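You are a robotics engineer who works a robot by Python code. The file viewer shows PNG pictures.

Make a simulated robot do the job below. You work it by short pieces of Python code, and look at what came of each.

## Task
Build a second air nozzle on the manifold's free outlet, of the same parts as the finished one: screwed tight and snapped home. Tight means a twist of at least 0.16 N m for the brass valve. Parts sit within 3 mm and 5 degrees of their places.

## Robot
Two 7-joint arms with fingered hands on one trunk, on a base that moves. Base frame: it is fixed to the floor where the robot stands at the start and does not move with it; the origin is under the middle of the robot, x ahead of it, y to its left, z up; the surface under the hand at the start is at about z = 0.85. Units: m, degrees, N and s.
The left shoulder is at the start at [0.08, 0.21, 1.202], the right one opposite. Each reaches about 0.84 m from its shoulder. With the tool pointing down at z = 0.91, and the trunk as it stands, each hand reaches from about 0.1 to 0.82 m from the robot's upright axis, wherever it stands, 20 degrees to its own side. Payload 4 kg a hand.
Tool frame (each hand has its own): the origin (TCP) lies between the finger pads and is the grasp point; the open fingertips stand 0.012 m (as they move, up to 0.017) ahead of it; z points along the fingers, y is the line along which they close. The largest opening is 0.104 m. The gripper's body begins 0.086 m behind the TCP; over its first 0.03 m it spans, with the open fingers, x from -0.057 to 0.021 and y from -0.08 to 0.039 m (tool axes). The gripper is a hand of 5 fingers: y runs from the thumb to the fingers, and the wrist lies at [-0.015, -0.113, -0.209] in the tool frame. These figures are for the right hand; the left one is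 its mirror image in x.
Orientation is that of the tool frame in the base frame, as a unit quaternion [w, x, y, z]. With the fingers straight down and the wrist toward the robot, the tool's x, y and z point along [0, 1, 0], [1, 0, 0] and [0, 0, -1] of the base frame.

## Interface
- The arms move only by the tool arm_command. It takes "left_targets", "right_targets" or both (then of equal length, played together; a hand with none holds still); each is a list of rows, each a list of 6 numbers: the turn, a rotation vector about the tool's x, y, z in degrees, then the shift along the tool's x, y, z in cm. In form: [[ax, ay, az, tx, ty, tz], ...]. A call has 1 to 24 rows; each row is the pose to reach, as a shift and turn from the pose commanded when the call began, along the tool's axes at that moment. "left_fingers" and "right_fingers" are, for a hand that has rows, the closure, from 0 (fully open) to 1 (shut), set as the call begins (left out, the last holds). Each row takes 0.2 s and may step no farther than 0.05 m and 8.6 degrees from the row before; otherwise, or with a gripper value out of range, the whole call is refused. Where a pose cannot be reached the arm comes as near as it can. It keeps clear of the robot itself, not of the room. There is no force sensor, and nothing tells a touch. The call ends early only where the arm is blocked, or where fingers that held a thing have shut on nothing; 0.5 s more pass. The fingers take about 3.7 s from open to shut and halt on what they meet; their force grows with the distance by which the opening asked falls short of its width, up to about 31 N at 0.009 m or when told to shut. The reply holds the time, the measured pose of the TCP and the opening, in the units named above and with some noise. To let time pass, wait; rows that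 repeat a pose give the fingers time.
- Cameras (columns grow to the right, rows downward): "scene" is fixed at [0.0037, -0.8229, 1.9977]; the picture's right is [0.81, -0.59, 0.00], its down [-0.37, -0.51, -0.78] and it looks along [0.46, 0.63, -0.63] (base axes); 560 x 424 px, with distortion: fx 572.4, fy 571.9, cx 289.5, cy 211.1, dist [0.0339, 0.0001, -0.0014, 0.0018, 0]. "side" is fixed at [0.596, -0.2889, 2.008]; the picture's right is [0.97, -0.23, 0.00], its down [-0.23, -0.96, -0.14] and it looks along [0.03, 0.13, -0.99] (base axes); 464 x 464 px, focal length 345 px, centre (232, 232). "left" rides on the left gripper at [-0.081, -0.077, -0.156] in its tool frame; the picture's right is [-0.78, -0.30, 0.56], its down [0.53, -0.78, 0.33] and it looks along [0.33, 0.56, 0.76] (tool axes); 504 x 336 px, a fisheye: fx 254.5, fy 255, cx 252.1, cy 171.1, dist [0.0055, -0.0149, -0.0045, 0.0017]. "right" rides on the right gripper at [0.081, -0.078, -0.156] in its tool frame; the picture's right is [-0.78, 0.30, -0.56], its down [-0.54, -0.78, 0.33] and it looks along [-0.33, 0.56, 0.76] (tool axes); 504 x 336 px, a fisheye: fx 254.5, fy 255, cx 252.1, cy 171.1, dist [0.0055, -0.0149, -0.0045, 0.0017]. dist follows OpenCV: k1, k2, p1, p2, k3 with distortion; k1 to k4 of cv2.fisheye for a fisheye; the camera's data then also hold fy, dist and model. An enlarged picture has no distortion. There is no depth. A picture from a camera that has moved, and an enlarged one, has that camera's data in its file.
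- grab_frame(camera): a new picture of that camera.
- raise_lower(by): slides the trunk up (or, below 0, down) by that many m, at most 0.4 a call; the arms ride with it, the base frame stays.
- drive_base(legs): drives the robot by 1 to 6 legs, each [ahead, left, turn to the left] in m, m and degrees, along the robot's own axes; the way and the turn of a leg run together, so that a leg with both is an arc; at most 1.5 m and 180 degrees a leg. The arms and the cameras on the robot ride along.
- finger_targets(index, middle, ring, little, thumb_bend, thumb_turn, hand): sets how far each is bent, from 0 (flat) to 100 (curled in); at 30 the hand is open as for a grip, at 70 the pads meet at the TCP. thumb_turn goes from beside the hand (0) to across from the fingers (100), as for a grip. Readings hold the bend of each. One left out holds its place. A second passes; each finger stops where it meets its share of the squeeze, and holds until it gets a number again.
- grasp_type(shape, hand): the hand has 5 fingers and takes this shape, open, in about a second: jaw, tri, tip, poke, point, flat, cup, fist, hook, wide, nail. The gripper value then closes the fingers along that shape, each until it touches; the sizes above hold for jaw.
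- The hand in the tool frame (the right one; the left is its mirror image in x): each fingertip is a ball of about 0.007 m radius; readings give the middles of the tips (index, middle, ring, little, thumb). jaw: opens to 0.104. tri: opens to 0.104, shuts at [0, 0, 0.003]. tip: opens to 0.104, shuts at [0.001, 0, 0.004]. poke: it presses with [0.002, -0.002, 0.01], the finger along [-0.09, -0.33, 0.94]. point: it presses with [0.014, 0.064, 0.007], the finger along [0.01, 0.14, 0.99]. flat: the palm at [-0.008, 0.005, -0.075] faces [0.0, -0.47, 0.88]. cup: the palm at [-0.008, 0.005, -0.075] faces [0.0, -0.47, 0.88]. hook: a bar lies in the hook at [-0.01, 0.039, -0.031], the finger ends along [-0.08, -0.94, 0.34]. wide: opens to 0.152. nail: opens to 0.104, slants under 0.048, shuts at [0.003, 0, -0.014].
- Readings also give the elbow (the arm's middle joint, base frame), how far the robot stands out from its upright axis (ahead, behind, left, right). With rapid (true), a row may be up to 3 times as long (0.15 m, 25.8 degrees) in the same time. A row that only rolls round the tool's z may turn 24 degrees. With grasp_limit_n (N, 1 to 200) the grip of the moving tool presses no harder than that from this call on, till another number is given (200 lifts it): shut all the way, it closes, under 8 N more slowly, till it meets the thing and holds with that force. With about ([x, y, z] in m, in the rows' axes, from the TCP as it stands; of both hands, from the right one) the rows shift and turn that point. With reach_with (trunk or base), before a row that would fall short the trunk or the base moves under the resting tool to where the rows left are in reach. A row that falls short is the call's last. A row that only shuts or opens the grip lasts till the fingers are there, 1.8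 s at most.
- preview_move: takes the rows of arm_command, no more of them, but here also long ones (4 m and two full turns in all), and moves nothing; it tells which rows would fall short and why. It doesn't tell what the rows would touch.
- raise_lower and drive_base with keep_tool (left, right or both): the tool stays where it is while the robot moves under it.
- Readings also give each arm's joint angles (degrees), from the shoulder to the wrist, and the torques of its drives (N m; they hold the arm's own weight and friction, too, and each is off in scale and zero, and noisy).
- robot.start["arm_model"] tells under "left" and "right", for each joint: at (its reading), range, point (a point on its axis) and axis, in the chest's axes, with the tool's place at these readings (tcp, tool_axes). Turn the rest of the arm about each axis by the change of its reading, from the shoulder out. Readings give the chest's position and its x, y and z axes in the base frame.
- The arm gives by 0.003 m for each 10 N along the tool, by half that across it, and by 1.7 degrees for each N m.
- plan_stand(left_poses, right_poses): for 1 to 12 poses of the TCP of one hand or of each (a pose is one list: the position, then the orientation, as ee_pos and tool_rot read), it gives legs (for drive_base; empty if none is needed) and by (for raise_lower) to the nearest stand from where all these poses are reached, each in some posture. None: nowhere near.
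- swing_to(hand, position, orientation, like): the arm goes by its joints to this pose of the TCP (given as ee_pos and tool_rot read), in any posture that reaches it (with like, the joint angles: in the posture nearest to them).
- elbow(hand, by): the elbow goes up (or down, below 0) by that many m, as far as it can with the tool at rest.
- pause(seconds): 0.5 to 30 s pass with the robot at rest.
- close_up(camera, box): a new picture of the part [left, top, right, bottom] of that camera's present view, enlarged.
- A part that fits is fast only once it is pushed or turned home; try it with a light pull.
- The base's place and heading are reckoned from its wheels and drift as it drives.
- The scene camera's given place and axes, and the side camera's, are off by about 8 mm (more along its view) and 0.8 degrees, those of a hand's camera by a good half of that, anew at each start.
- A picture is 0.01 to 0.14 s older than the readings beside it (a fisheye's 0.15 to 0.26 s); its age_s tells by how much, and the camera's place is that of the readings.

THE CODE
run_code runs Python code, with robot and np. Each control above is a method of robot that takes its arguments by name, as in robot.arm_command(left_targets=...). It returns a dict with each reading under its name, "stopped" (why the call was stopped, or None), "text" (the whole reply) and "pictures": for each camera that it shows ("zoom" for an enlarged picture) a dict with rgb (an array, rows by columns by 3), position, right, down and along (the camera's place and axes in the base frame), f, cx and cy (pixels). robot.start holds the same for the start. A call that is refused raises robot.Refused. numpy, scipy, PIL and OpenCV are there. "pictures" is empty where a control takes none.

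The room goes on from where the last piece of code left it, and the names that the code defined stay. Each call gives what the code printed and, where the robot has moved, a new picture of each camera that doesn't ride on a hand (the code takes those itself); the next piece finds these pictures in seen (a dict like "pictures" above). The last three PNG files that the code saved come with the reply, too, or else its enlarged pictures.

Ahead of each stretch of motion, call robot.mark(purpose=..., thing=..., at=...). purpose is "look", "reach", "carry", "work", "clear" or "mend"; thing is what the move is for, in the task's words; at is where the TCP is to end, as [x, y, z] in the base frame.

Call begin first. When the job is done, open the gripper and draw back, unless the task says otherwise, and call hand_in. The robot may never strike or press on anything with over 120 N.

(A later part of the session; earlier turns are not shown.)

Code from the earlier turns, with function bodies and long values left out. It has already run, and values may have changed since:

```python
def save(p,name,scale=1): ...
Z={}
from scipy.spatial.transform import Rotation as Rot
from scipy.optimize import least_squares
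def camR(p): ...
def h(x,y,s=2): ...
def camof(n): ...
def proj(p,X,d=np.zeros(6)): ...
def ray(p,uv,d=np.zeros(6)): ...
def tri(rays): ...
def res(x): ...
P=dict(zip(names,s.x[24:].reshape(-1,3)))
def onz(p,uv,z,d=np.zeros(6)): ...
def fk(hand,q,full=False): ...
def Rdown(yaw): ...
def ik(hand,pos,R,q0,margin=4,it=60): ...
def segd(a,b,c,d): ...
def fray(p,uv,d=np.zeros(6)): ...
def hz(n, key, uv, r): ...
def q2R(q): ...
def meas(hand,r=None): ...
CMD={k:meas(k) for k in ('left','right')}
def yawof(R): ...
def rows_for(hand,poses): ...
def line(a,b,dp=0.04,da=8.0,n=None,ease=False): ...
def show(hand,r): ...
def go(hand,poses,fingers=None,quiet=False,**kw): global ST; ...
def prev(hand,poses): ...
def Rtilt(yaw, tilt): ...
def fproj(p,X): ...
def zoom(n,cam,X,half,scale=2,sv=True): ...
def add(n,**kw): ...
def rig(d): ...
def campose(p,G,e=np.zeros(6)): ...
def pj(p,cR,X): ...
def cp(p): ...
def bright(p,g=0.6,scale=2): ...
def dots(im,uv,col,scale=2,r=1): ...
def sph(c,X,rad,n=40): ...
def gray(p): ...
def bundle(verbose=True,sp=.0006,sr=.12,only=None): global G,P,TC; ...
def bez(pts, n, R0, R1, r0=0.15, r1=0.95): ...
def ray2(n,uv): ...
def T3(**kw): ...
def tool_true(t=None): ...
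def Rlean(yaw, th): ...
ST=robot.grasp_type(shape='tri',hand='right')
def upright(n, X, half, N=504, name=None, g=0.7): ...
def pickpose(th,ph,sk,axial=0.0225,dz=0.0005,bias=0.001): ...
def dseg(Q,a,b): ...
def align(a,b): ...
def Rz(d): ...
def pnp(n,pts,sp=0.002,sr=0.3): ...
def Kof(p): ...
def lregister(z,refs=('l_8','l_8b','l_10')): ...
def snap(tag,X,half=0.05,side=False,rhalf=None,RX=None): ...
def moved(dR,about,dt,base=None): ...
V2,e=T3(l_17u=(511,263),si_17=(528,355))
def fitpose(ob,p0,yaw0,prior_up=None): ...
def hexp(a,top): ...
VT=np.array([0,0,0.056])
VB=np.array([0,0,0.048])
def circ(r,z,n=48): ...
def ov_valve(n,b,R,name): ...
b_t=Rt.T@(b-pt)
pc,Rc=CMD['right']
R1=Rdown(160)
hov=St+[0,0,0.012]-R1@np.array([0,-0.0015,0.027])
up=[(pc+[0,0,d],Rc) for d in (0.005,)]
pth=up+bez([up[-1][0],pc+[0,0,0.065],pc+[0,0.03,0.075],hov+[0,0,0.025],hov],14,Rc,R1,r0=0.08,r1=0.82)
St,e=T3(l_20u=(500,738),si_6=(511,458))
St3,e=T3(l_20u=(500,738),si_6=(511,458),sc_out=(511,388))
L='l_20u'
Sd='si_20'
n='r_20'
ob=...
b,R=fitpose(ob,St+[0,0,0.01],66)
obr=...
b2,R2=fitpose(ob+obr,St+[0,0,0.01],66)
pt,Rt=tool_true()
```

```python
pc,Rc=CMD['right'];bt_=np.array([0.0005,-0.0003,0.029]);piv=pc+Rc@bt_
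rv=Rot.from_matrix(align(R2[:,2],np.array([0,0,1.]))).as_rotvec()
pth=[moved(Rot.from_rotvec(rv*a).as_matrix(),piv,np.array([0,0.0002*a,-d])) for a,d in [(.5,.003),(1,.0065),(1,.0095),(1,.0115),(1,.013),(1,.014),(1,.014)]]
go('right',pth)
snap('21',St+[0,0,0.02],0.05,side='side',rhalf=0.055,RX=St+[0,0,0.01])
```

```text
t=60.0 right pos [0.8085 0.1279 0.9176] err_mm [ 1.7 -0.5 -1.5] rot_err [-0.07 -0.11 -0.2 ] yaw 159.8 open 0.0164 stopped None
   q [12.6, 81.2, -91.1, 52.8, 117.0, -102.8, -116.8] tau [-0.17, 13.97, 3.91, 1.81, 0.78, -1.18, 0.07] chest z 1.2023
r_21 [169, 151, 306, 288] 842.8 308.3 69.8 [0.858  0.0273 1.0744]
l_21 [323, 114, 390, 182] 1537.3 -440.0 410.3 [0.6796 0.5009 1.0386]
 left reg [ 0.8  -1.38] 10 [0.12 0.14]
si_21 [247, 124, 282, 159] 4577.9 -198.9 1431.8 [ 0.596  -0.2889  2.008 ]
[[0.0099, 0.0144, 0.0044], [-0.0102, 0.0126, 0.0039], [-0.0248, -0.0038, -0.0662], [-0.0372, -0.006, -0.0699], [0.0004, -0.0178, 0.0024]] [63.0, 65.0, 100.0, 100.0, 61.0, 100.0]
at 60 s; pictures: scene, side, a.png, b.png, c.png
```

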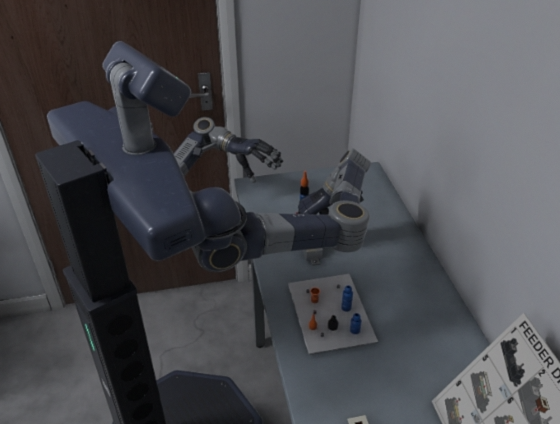

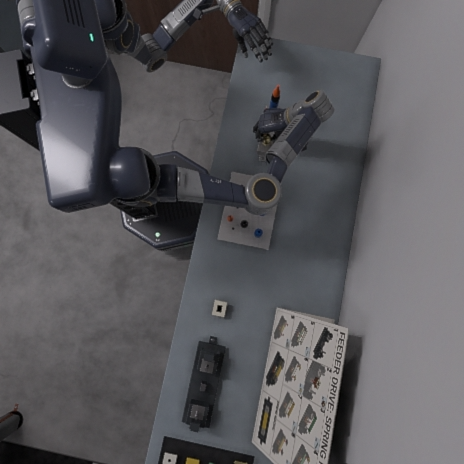

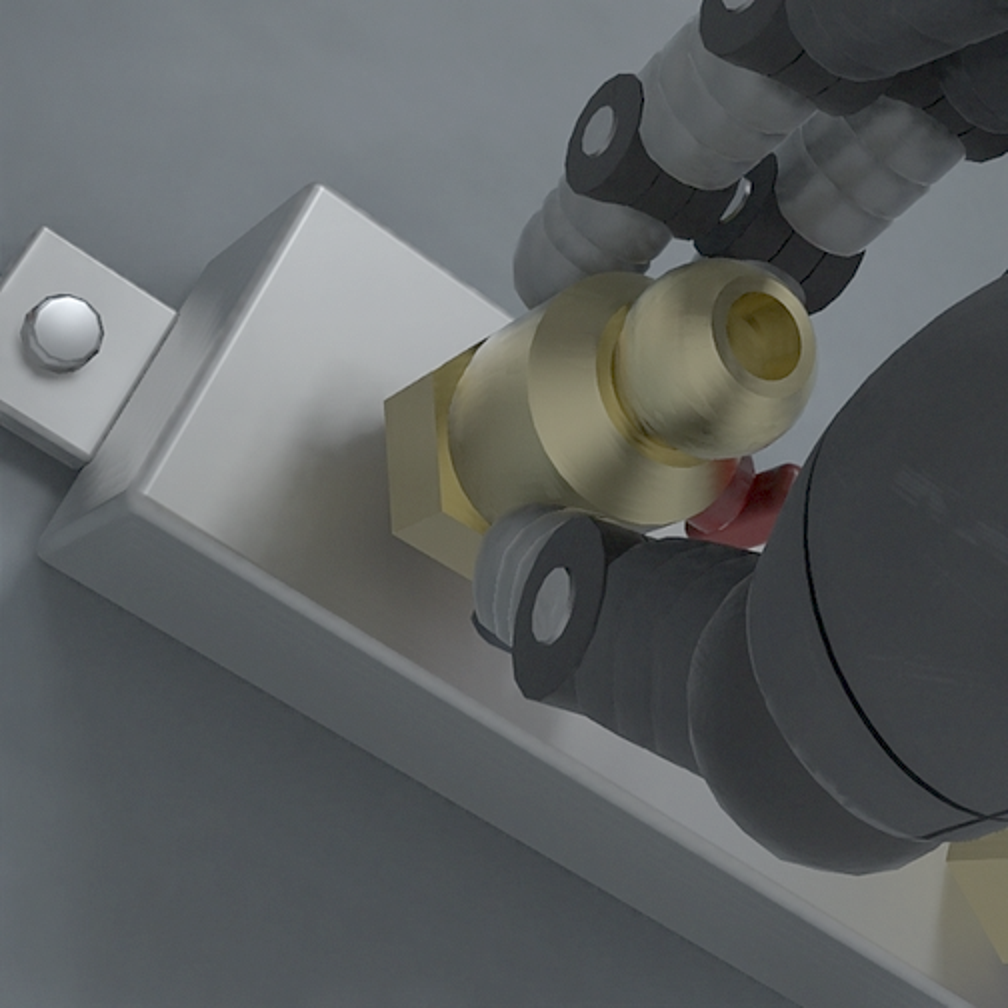

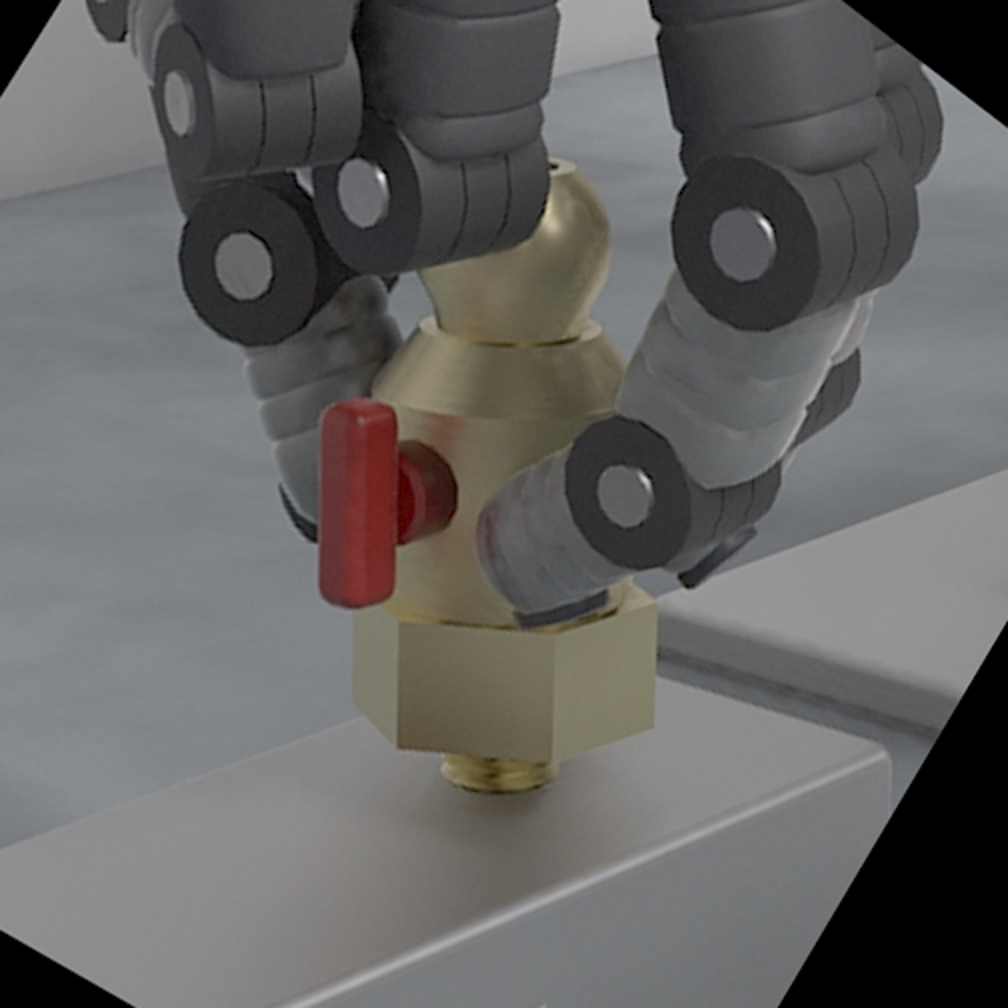

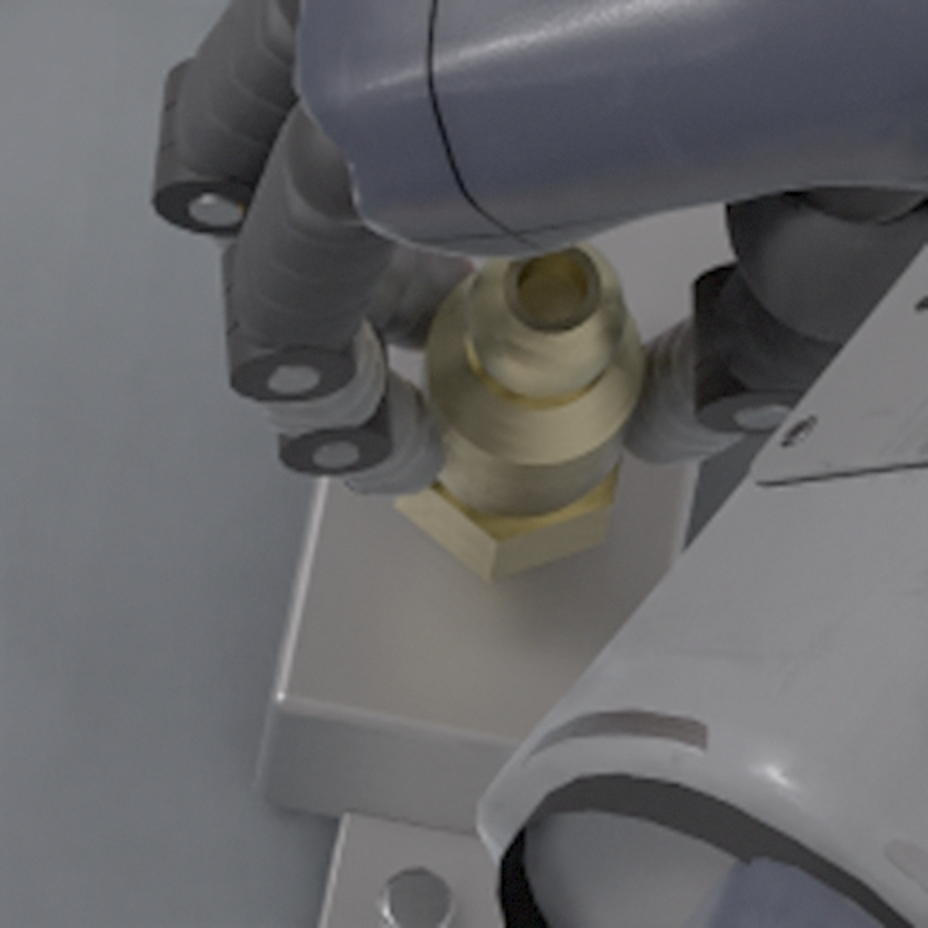

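```python
L='l_21u';Sd='si_21';n='r_21'
ob=[(L,hexp(0,0),(397,748)),(L,hexp(60,0),(552,763)),(L,hexp(60,1),(555,634)),(L,hexp(120,0),(654,726)),(L,hexp(120,1),(656,601)),(L,hexp(300,0),(352,697)),(L,hexp(0,1),(399,621)),(L,VB,(513,247)),
(Sd,VT,(553,287)),(Sd,hexp(180,0),(490,582)),(Sd,hexp(180,1),(499,543)),(Sd,hexp(240,0),(606,543)),(Sd,hexp(240,1),(614,505)),(Sd,hexp(120,0),(396,504))]
b,R=fitpose(ob,St+[0,0,0.01],66);print('offset',(b-St)*1000)
```

```text
fit base [0.8077 0.1271 0.8923] axis tilt deg (x,y) [-0.8 -0.4] yaw 65.9 rms 1.14
offset [ 0.1506 -0.4947 -1.9915]
at 60 s; pictures: none, as the robot has not moved
```

```python
pc,Rc=CMD['right'];piv=pc+Rc@np.array([0.0004,-0.0005,0.004])
print(piv)
robot.mark(purpose="work",thing="brass valve",at=[float(v) for v in pc-[0,0,0.002]])
pth=[moved(Rz(-90*i/11),piv,np.array([0,0,-0.001*i/11])) for i in range(1,12)]
go('right',pth)
snap('22',St+[0,0,0.02],0.05,side='scene',rhalf=0.055,RX=St+[0,0,0.01])
```

```text
[0.8071 0.1279 0.9151]
t=62.6 right pos [0.8085 0.1279 0.9169] err_mm [ 0.9 -0.2 -1.2] rot_err [-0.15  0.13  0.08] yaw 70.1 open 0.0163 stopped None
   q [43.7, 83.8, -100.8, 96.9, 97.0, -43.7, -22.6] tau [-1.22, 10.05, 5.7, 3.03, 0.69, 0.74, 0.07] chest z 1.2024
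r_22 [169, 154, 307, 292] 832.1 306.1 58.4 [0.7074 0.0796 1.0738]
l_22 [323, 115, 390, 182] 1539.6 -440.7 407.0 [0.6789 0.5002 1.0393]
 left reg [2.09 1.43] 8 [0.09 0.06]
sc_22 [299, 211, 340, 253] 5721.1 -19.9 0.7 [ 0.0037 -0.8229  1.9977]
[[0.0099, 0.0144, 0.0044], [-0.0102, 0.0126, 0.0039], [-0.0248, -0.0038, -0.0662], [-0.0372, -0.006, -0.0699], [-0.0019, -0.018, 0.0026]] [64.0, 65.0, 100.0, 100.0, 62.0, 100.0]
at 63 s; pictures: scene, side, a.png, b.png, c.png
```

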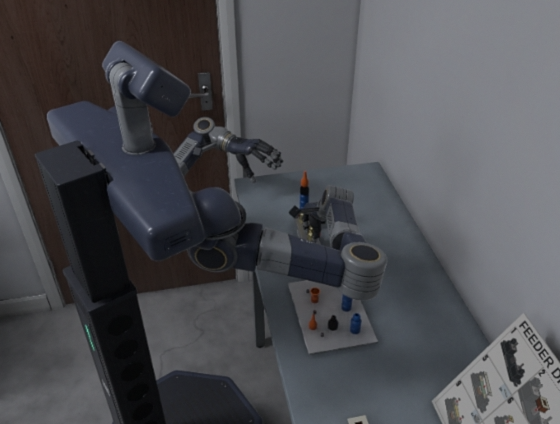

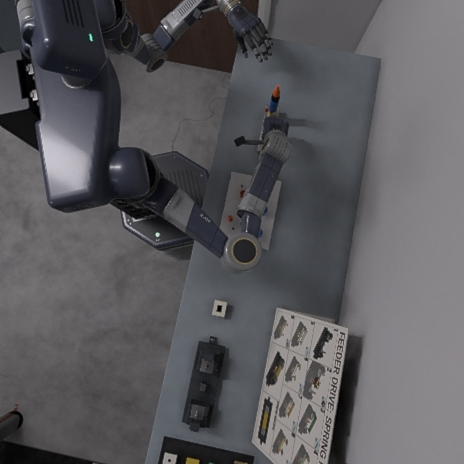

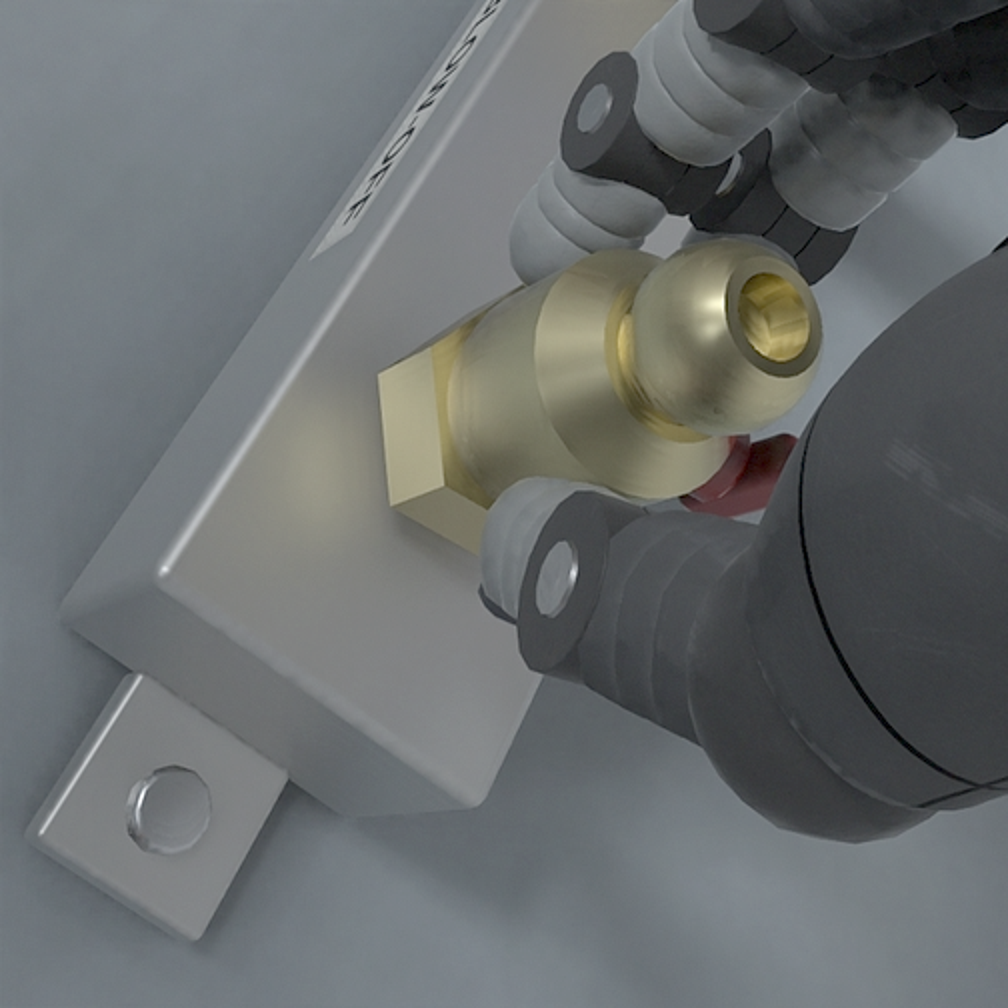

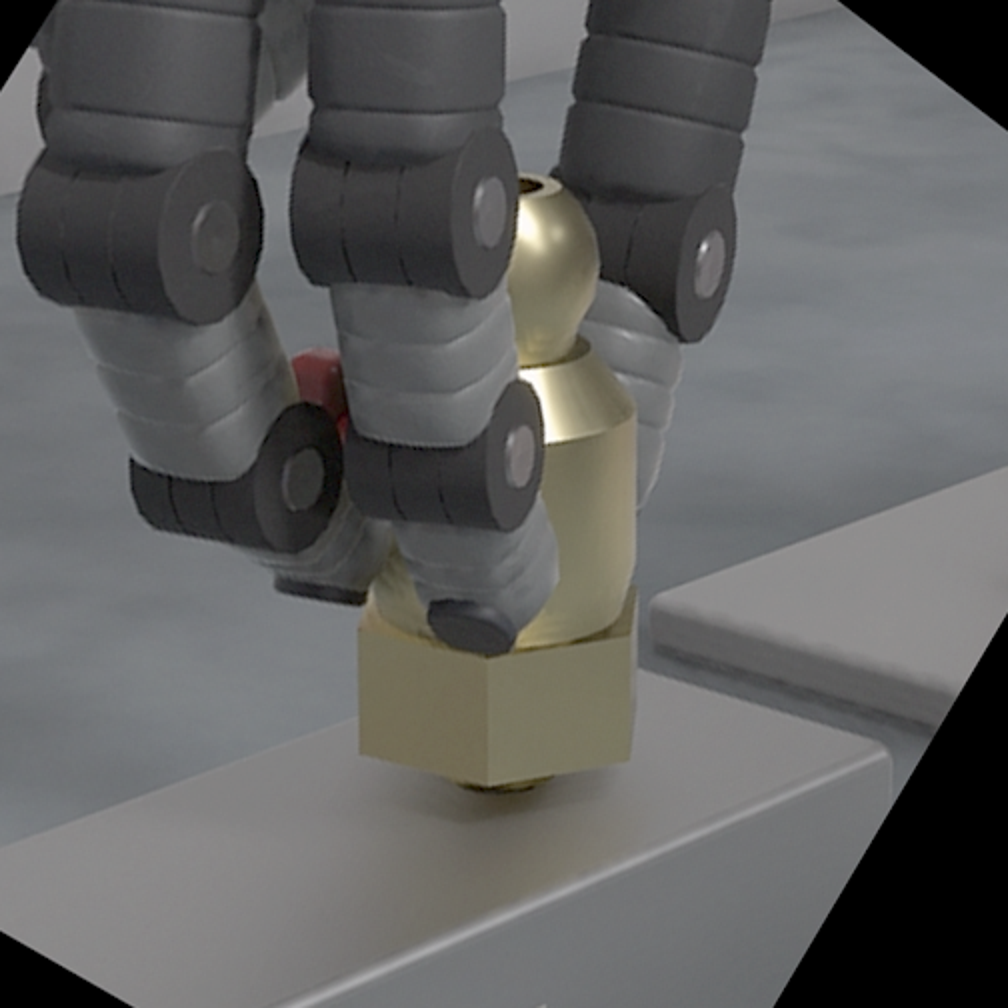

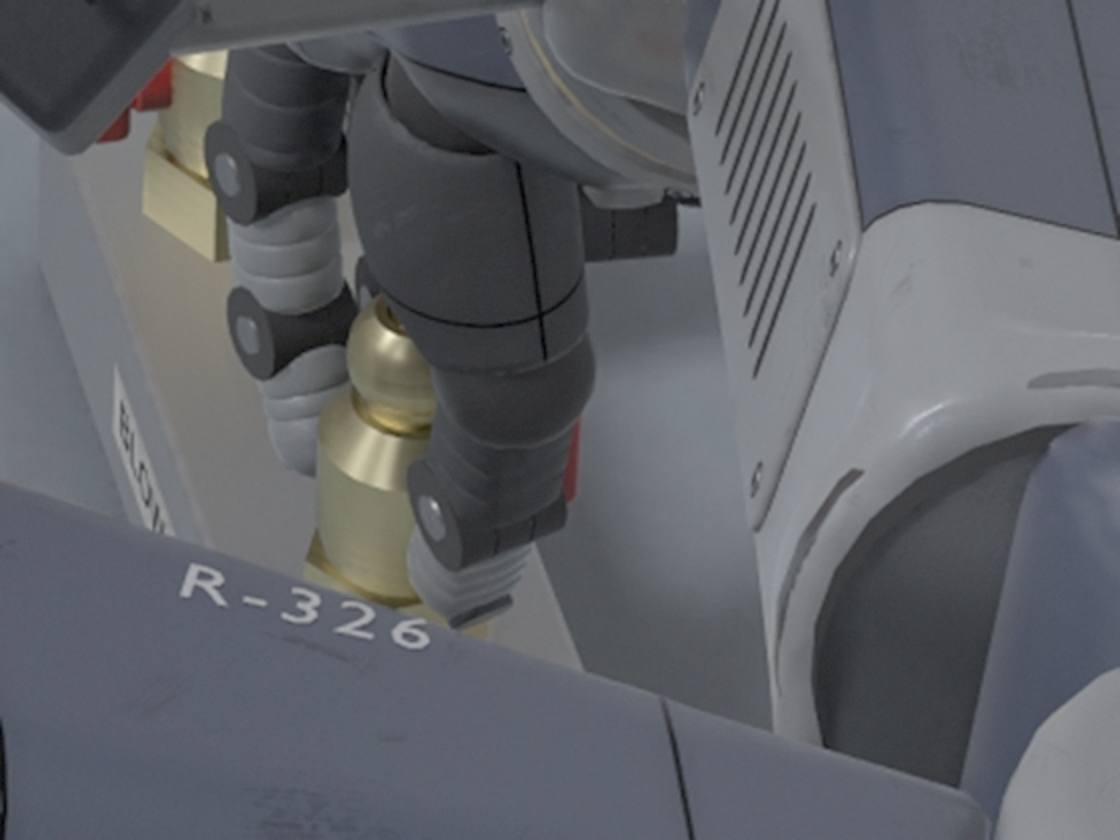

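```python
pth=[moved(Rz(-90*i/11),piv,np.array([0,0,-0.0015*i/11])) for i in range(1,12)]
go('right',pth)
snap('23',St+[0,0,0.02],0.05,side='side',rhalf=0.055,RX=St+[0,0,0.01])
```

```text
t=65.1 right pos [0.8071 0.1276 0.9179] err_mm [-0.2  0.3  1.3] rot_err [-0.14 -0.18 -0.21] yaw -20.2 open 0.0165 stopped None
   q [21.9, 76.0, -97.2, 106.9, 36.9, -97.7, 105.1] tau [-0.51, 9.66, 4.19, 1.26, -0.96, -0.29, -0.09] chest z 1.2025
r_23 [174, 154, 312, 292] 834.2 287.1 58.7 [0.759  0.2321 1.0719]
l_23 [323, 114, 390, 182] 1537.3 -440.0 410.3 [0.6792 0.5011 1.0387]
 left reg [0.74 0.81] 10 [0.16 0.09]
si_23 [247, 124, 282, 159] 4577.9 -198.9 1431.8 [ 0.596  -0.2889  2.008 ]
[[0.009, 0.0151, 0.0039], [-0.0102, 0.0126, 0.0039], [-0.0248, -0.0038, -0.0662], [-0.0372, -0.006, -0.0699], [0.0001, -0.0177, 0.0031]] [64.0, 65.0, 100.0, 100.0, 62.0, 100.0]
at 65 s; pictures: scene, side, a.png, b.png, c.png
```

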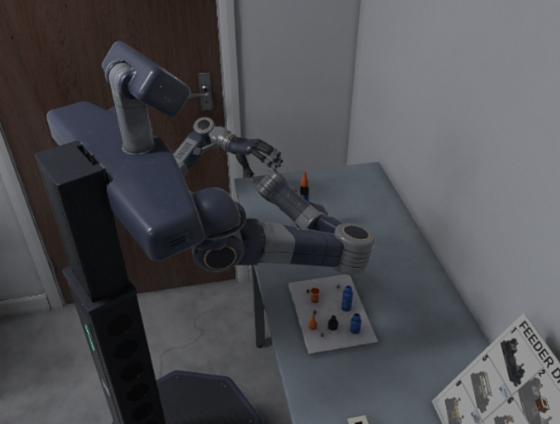

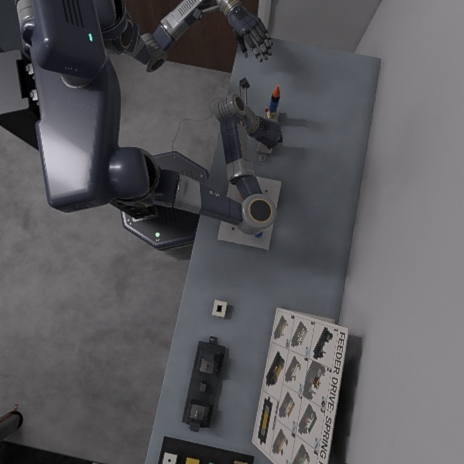

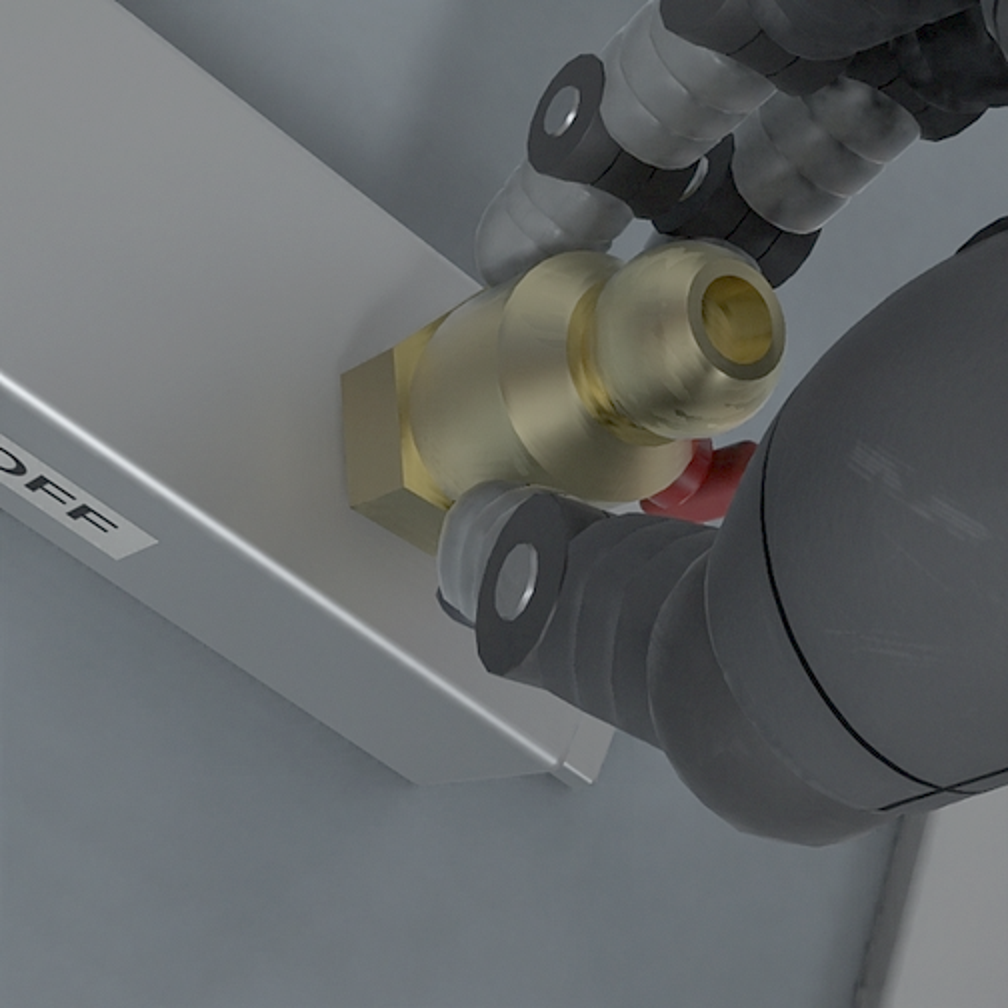

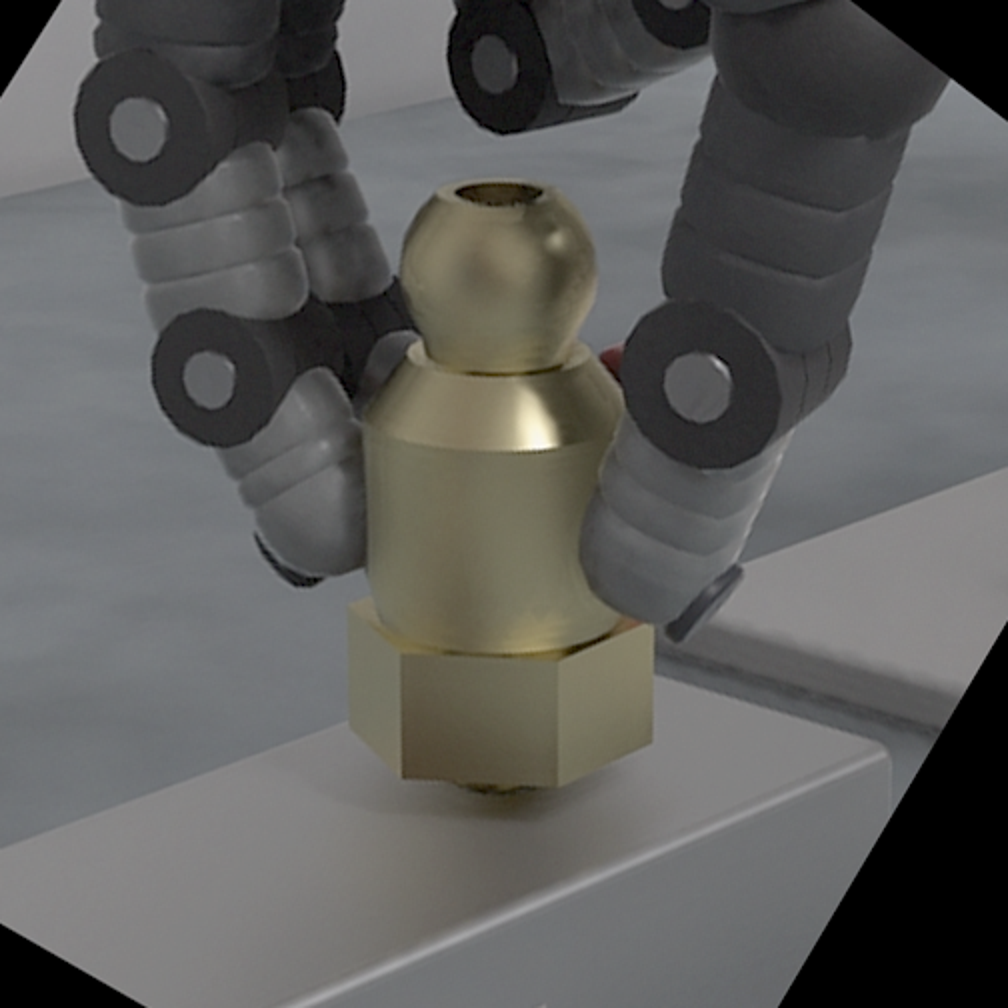

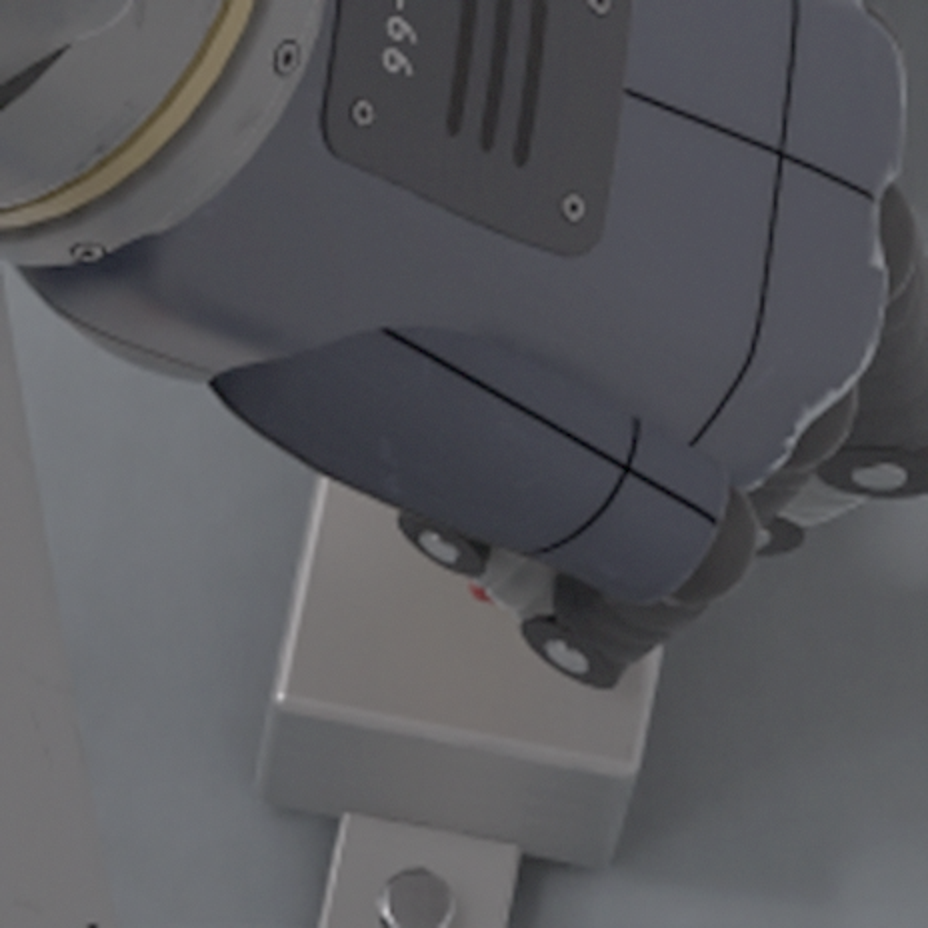

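```python
def vfit(L,pts,yaw0,xy=None):
    xy=St[:2] if xy is None else xy
    s=least_squares(lambda x:np.concatenate([pj(Z[L],cp(Z[L]),np.r_[xy,x[0]]+Rz(x[1])@m)-h(*uv)+[x[2],0] for m,uv in pts]),[0.888,yaw0,0],x_scale=[.001,1,1])
    print('valve base z %.4f yaw %.1f side px %.1f rms %.2f'%(*s.x,np.sqrt(np.mean(s.fun**2))));return s.x
vfit('l_22u',[(hexp(120,0),(490,787)),(hexp(120,1),(488,659)),(hexp(60,0),(359,754)),(hexp(180,0),(629,760)),(hexp(60,1),(358,628))],-22)
vz,vy,_=vfit('l_23u',[(VT,(499,193)),(hexp(180,0),(403,778)),(hexp(180,1),(401,653)),(hexp(240,0),(557,787)),(hexp(240,1),(558,662)),(hexp(300,0),(653,742)),(hexp(120,0),(349,727))],-112)
vfit('l_8b',[(hexp(300,0),(618,861)),(hexp(300,1),(594,821)),(hexp(240,0),(580,861)),(hexp(240,1),(553,823)),(hexp(0,0),(678,820))],156,P['ftip'][:2])
AX=piv[:2].copy()
def regrip(z,y1=160,force=22):
    robot.mark(purpose="reach",thing="brass valve",at=[float(AX[0]),float(AX[1]),float(z)])
    go('right',[CMD['right']],fingers=0.36,quiet=True)
    y0=yawof(CMD['right'][1]);p=np.r_[AX,z]
    first=[(p,Rdown(y0+8))];n=int(np.ceil((y1-y0-8)/18))
    go('right',first+[(p,Rdown(y0+8+(y1-y0-8)*i/n)) for i in range(1,n+1)])
    go('right',[CMD['right']],fingers=1.0,grasp_limit_n=force)
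    print(ST['right_fingertips'],ST['right_bend'])
regrip(vz+0.028)
snap('24',St+[0,0,0.02],0.05,side='side',rhalf=0.055,RX=St+[0,0,0.01])
```

```text
valve base z 0.8903 yaw -15.2 side px -2.6 rms 0.69
valve base z 0.8898 yaw -110.1 side px -1.9 rms 0.49
valve base z 0.8857 yaw 156.3 side px 0.3 rms 1.17
t=69.8 right pos [0.8071 0.1275 0.9175] err_mm [ 0.  -0.4 -0.3] rot_err [-0.12 -0.23  0.21] yaw 160.2 open 0.0678 stopped None
   q [13.7, 82.3, -92.8, 55.1, 117.7, -100.7, -116.9] tau [-0.78, 13.61, 4.39, 1.5, 0.64, -0.15, -0.05] chest z 1.2023
t=72.5 right pos [0.8069 0.1277 0.9171] err_mm [-0.2 -0.2 -0.7] rot_err [-0.19 -0.13 -0.2 ] yaw 159.8 open 0.0179 stopped None
   q [13.7, 82.2, -92.8, 55.0, 117.7, -100.6, -116.8] tau [-0.32, 14.0, 4.85, 0.52, 0.45, 0.0, -0.14] chest z 1.2023
[[0.0101, 0.0152, 0.0043], [-0.0095, 0.0167, 0.0035], [-0.0253, -0.0068, -0.0603], [-0.036, -0.0075, -0.0669], [0.0006, -0.0172, 0.0026]] [63.0, 63.0, 99.0, 100.0, 62.0, 100.0]
r_24 [171, 151, 308, 288] 844.3 300.6 69.9 [0.8532 0.0261 1.0752]
l_24 [323, 114, 390, 182] 1537.3 -440.0 410.3 [0.6793 0.5008 1.0387]
 left reg [-0.6   0.42] 10 [0.2  0.22]
si_24 [247, 124, 282, 159] 4577.9 -198.9 1431.8 [ 0.596  -0.2889  2.008 ]
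[[0.0101, 0.0152, 0.0043], [-0.0095, 0.0167, 0.0035], [-0.0253, -0.0068, -0.0603], [-0.036, -0.0075, -0.0669], [0.0006, -0.0172, 0.0026]] [63.0, 63.0, 99.0, 100.0, 62.0, 100.0]
at 72 s; pictures: scene, side, a.png, b.png, c.png
```

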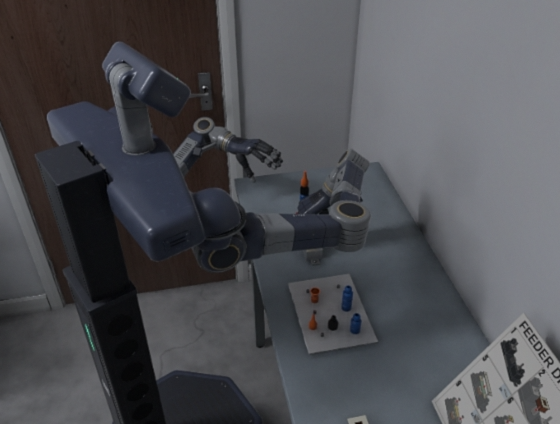

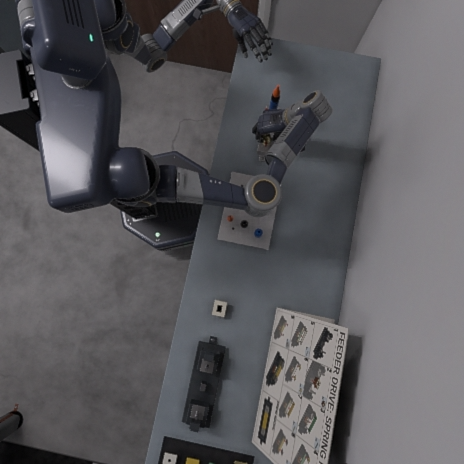

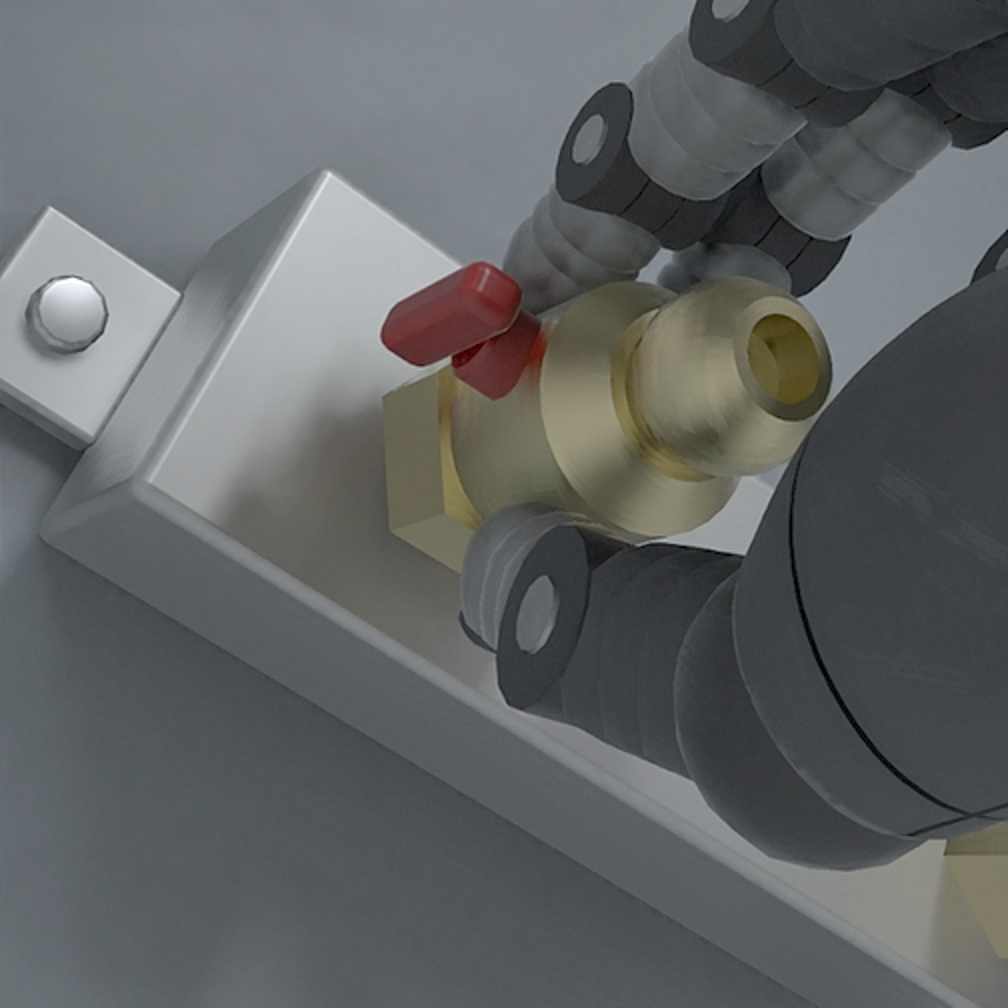

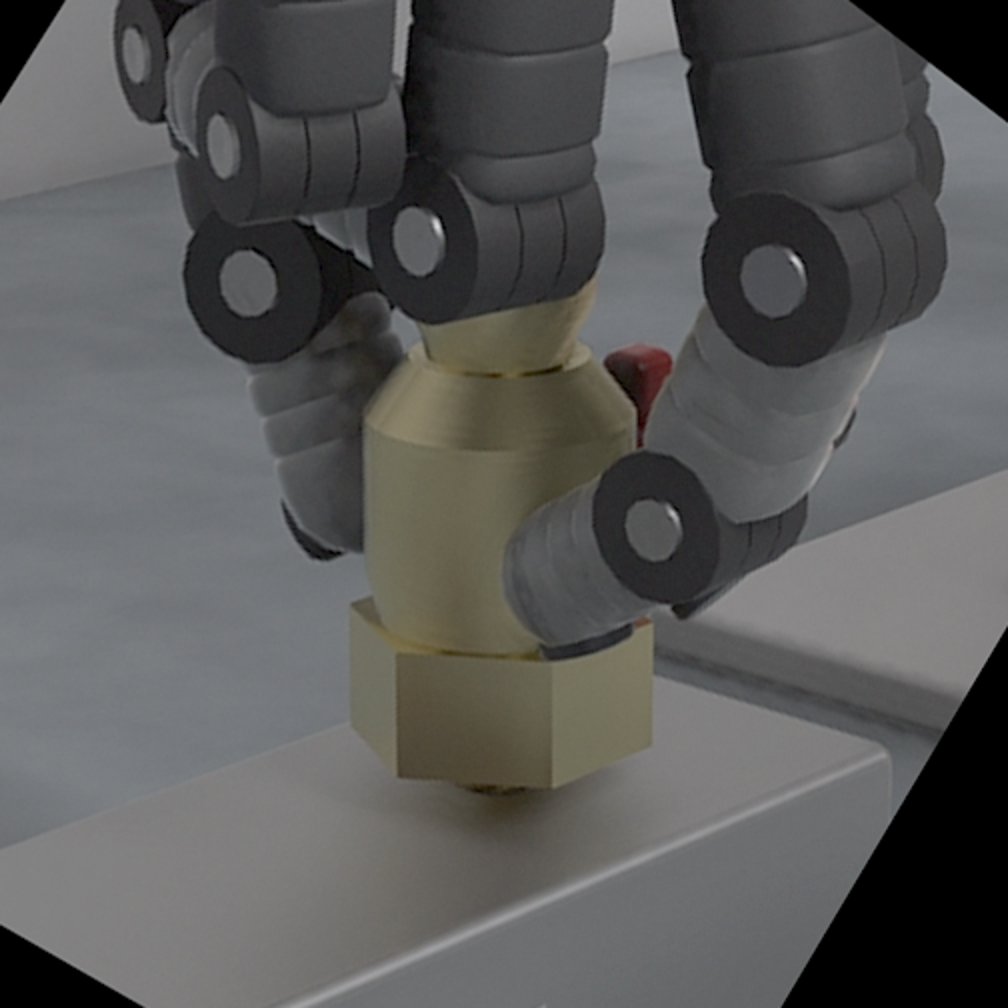

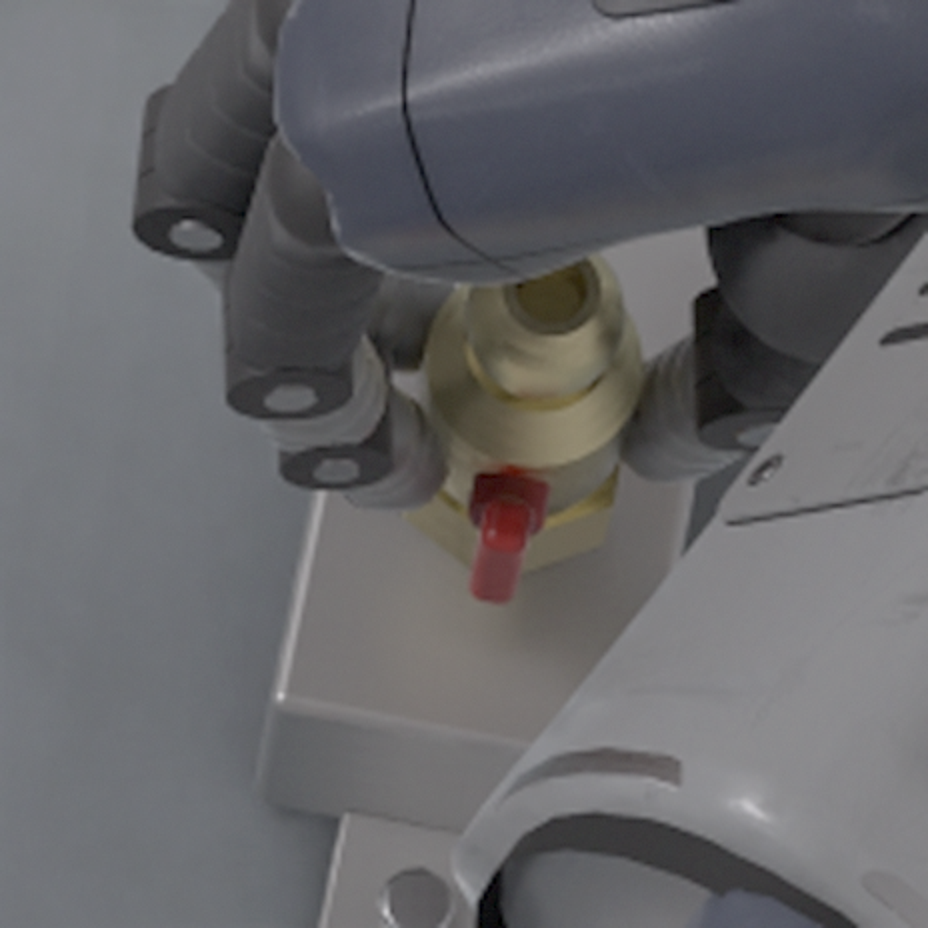

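```python
def stroke(deg,dz,step=15):
    pc,Rc=CMD['right'];y0=yawof(Rc);n=int(np.ceil(deg/step))
    robot.mark(purpose="work",thing="brass valve",at=[float(v) for v in pc-[0,0,dz]])
    go('right',[(pc-[0,0,dz*i/n],Rdown(y0-deg*i/n)) for i in range(1,n+1)])
stroke(180,0.002)
snap('25',St+[0,0,0.02],0.05,rhalf=0.055,RX=St+[0,0,0.01])
```

```text
t=75.5 right pos [0.8079 0.1281 0.9161] err_mm [0.8 0.2 0.3] rot_err [ 0.    0.   -0.11] yaw -20.1 open 0.0165 stopped None
   q [21.0, 81.5, -100.2, 105.8, 43.4, -93.7, 107.7] tau [-0.11, 10.6, 4.02, 0.99, -0.56, -0.88, -0.19] chest z 1.2015
r_25 [173, 154, 311, 292] 833.5 290.7 58.9 [0.7642 0.231  1.0734]
l_25 [323, 114, 390, 182] 1537.3 -440.0 410.3 [0.6797 0.5013 1.0386]
 left reg [ 0.02 -1.23] 10 [0.16 0.08]
[[0.0096, 0.0145, 0.0033], [-0.0082, 0.0163, 0.0034], [-0.0244, -0.004, -0.0663], [-0.0369, -0.0056, -0.0716], [0.0006, -0.0172, 0.0026]] [64.0, 63.0, 100.0, 100.0, 61.0, 100.0]
at 75 s; pictures: scene, side, a.png, b.png
```

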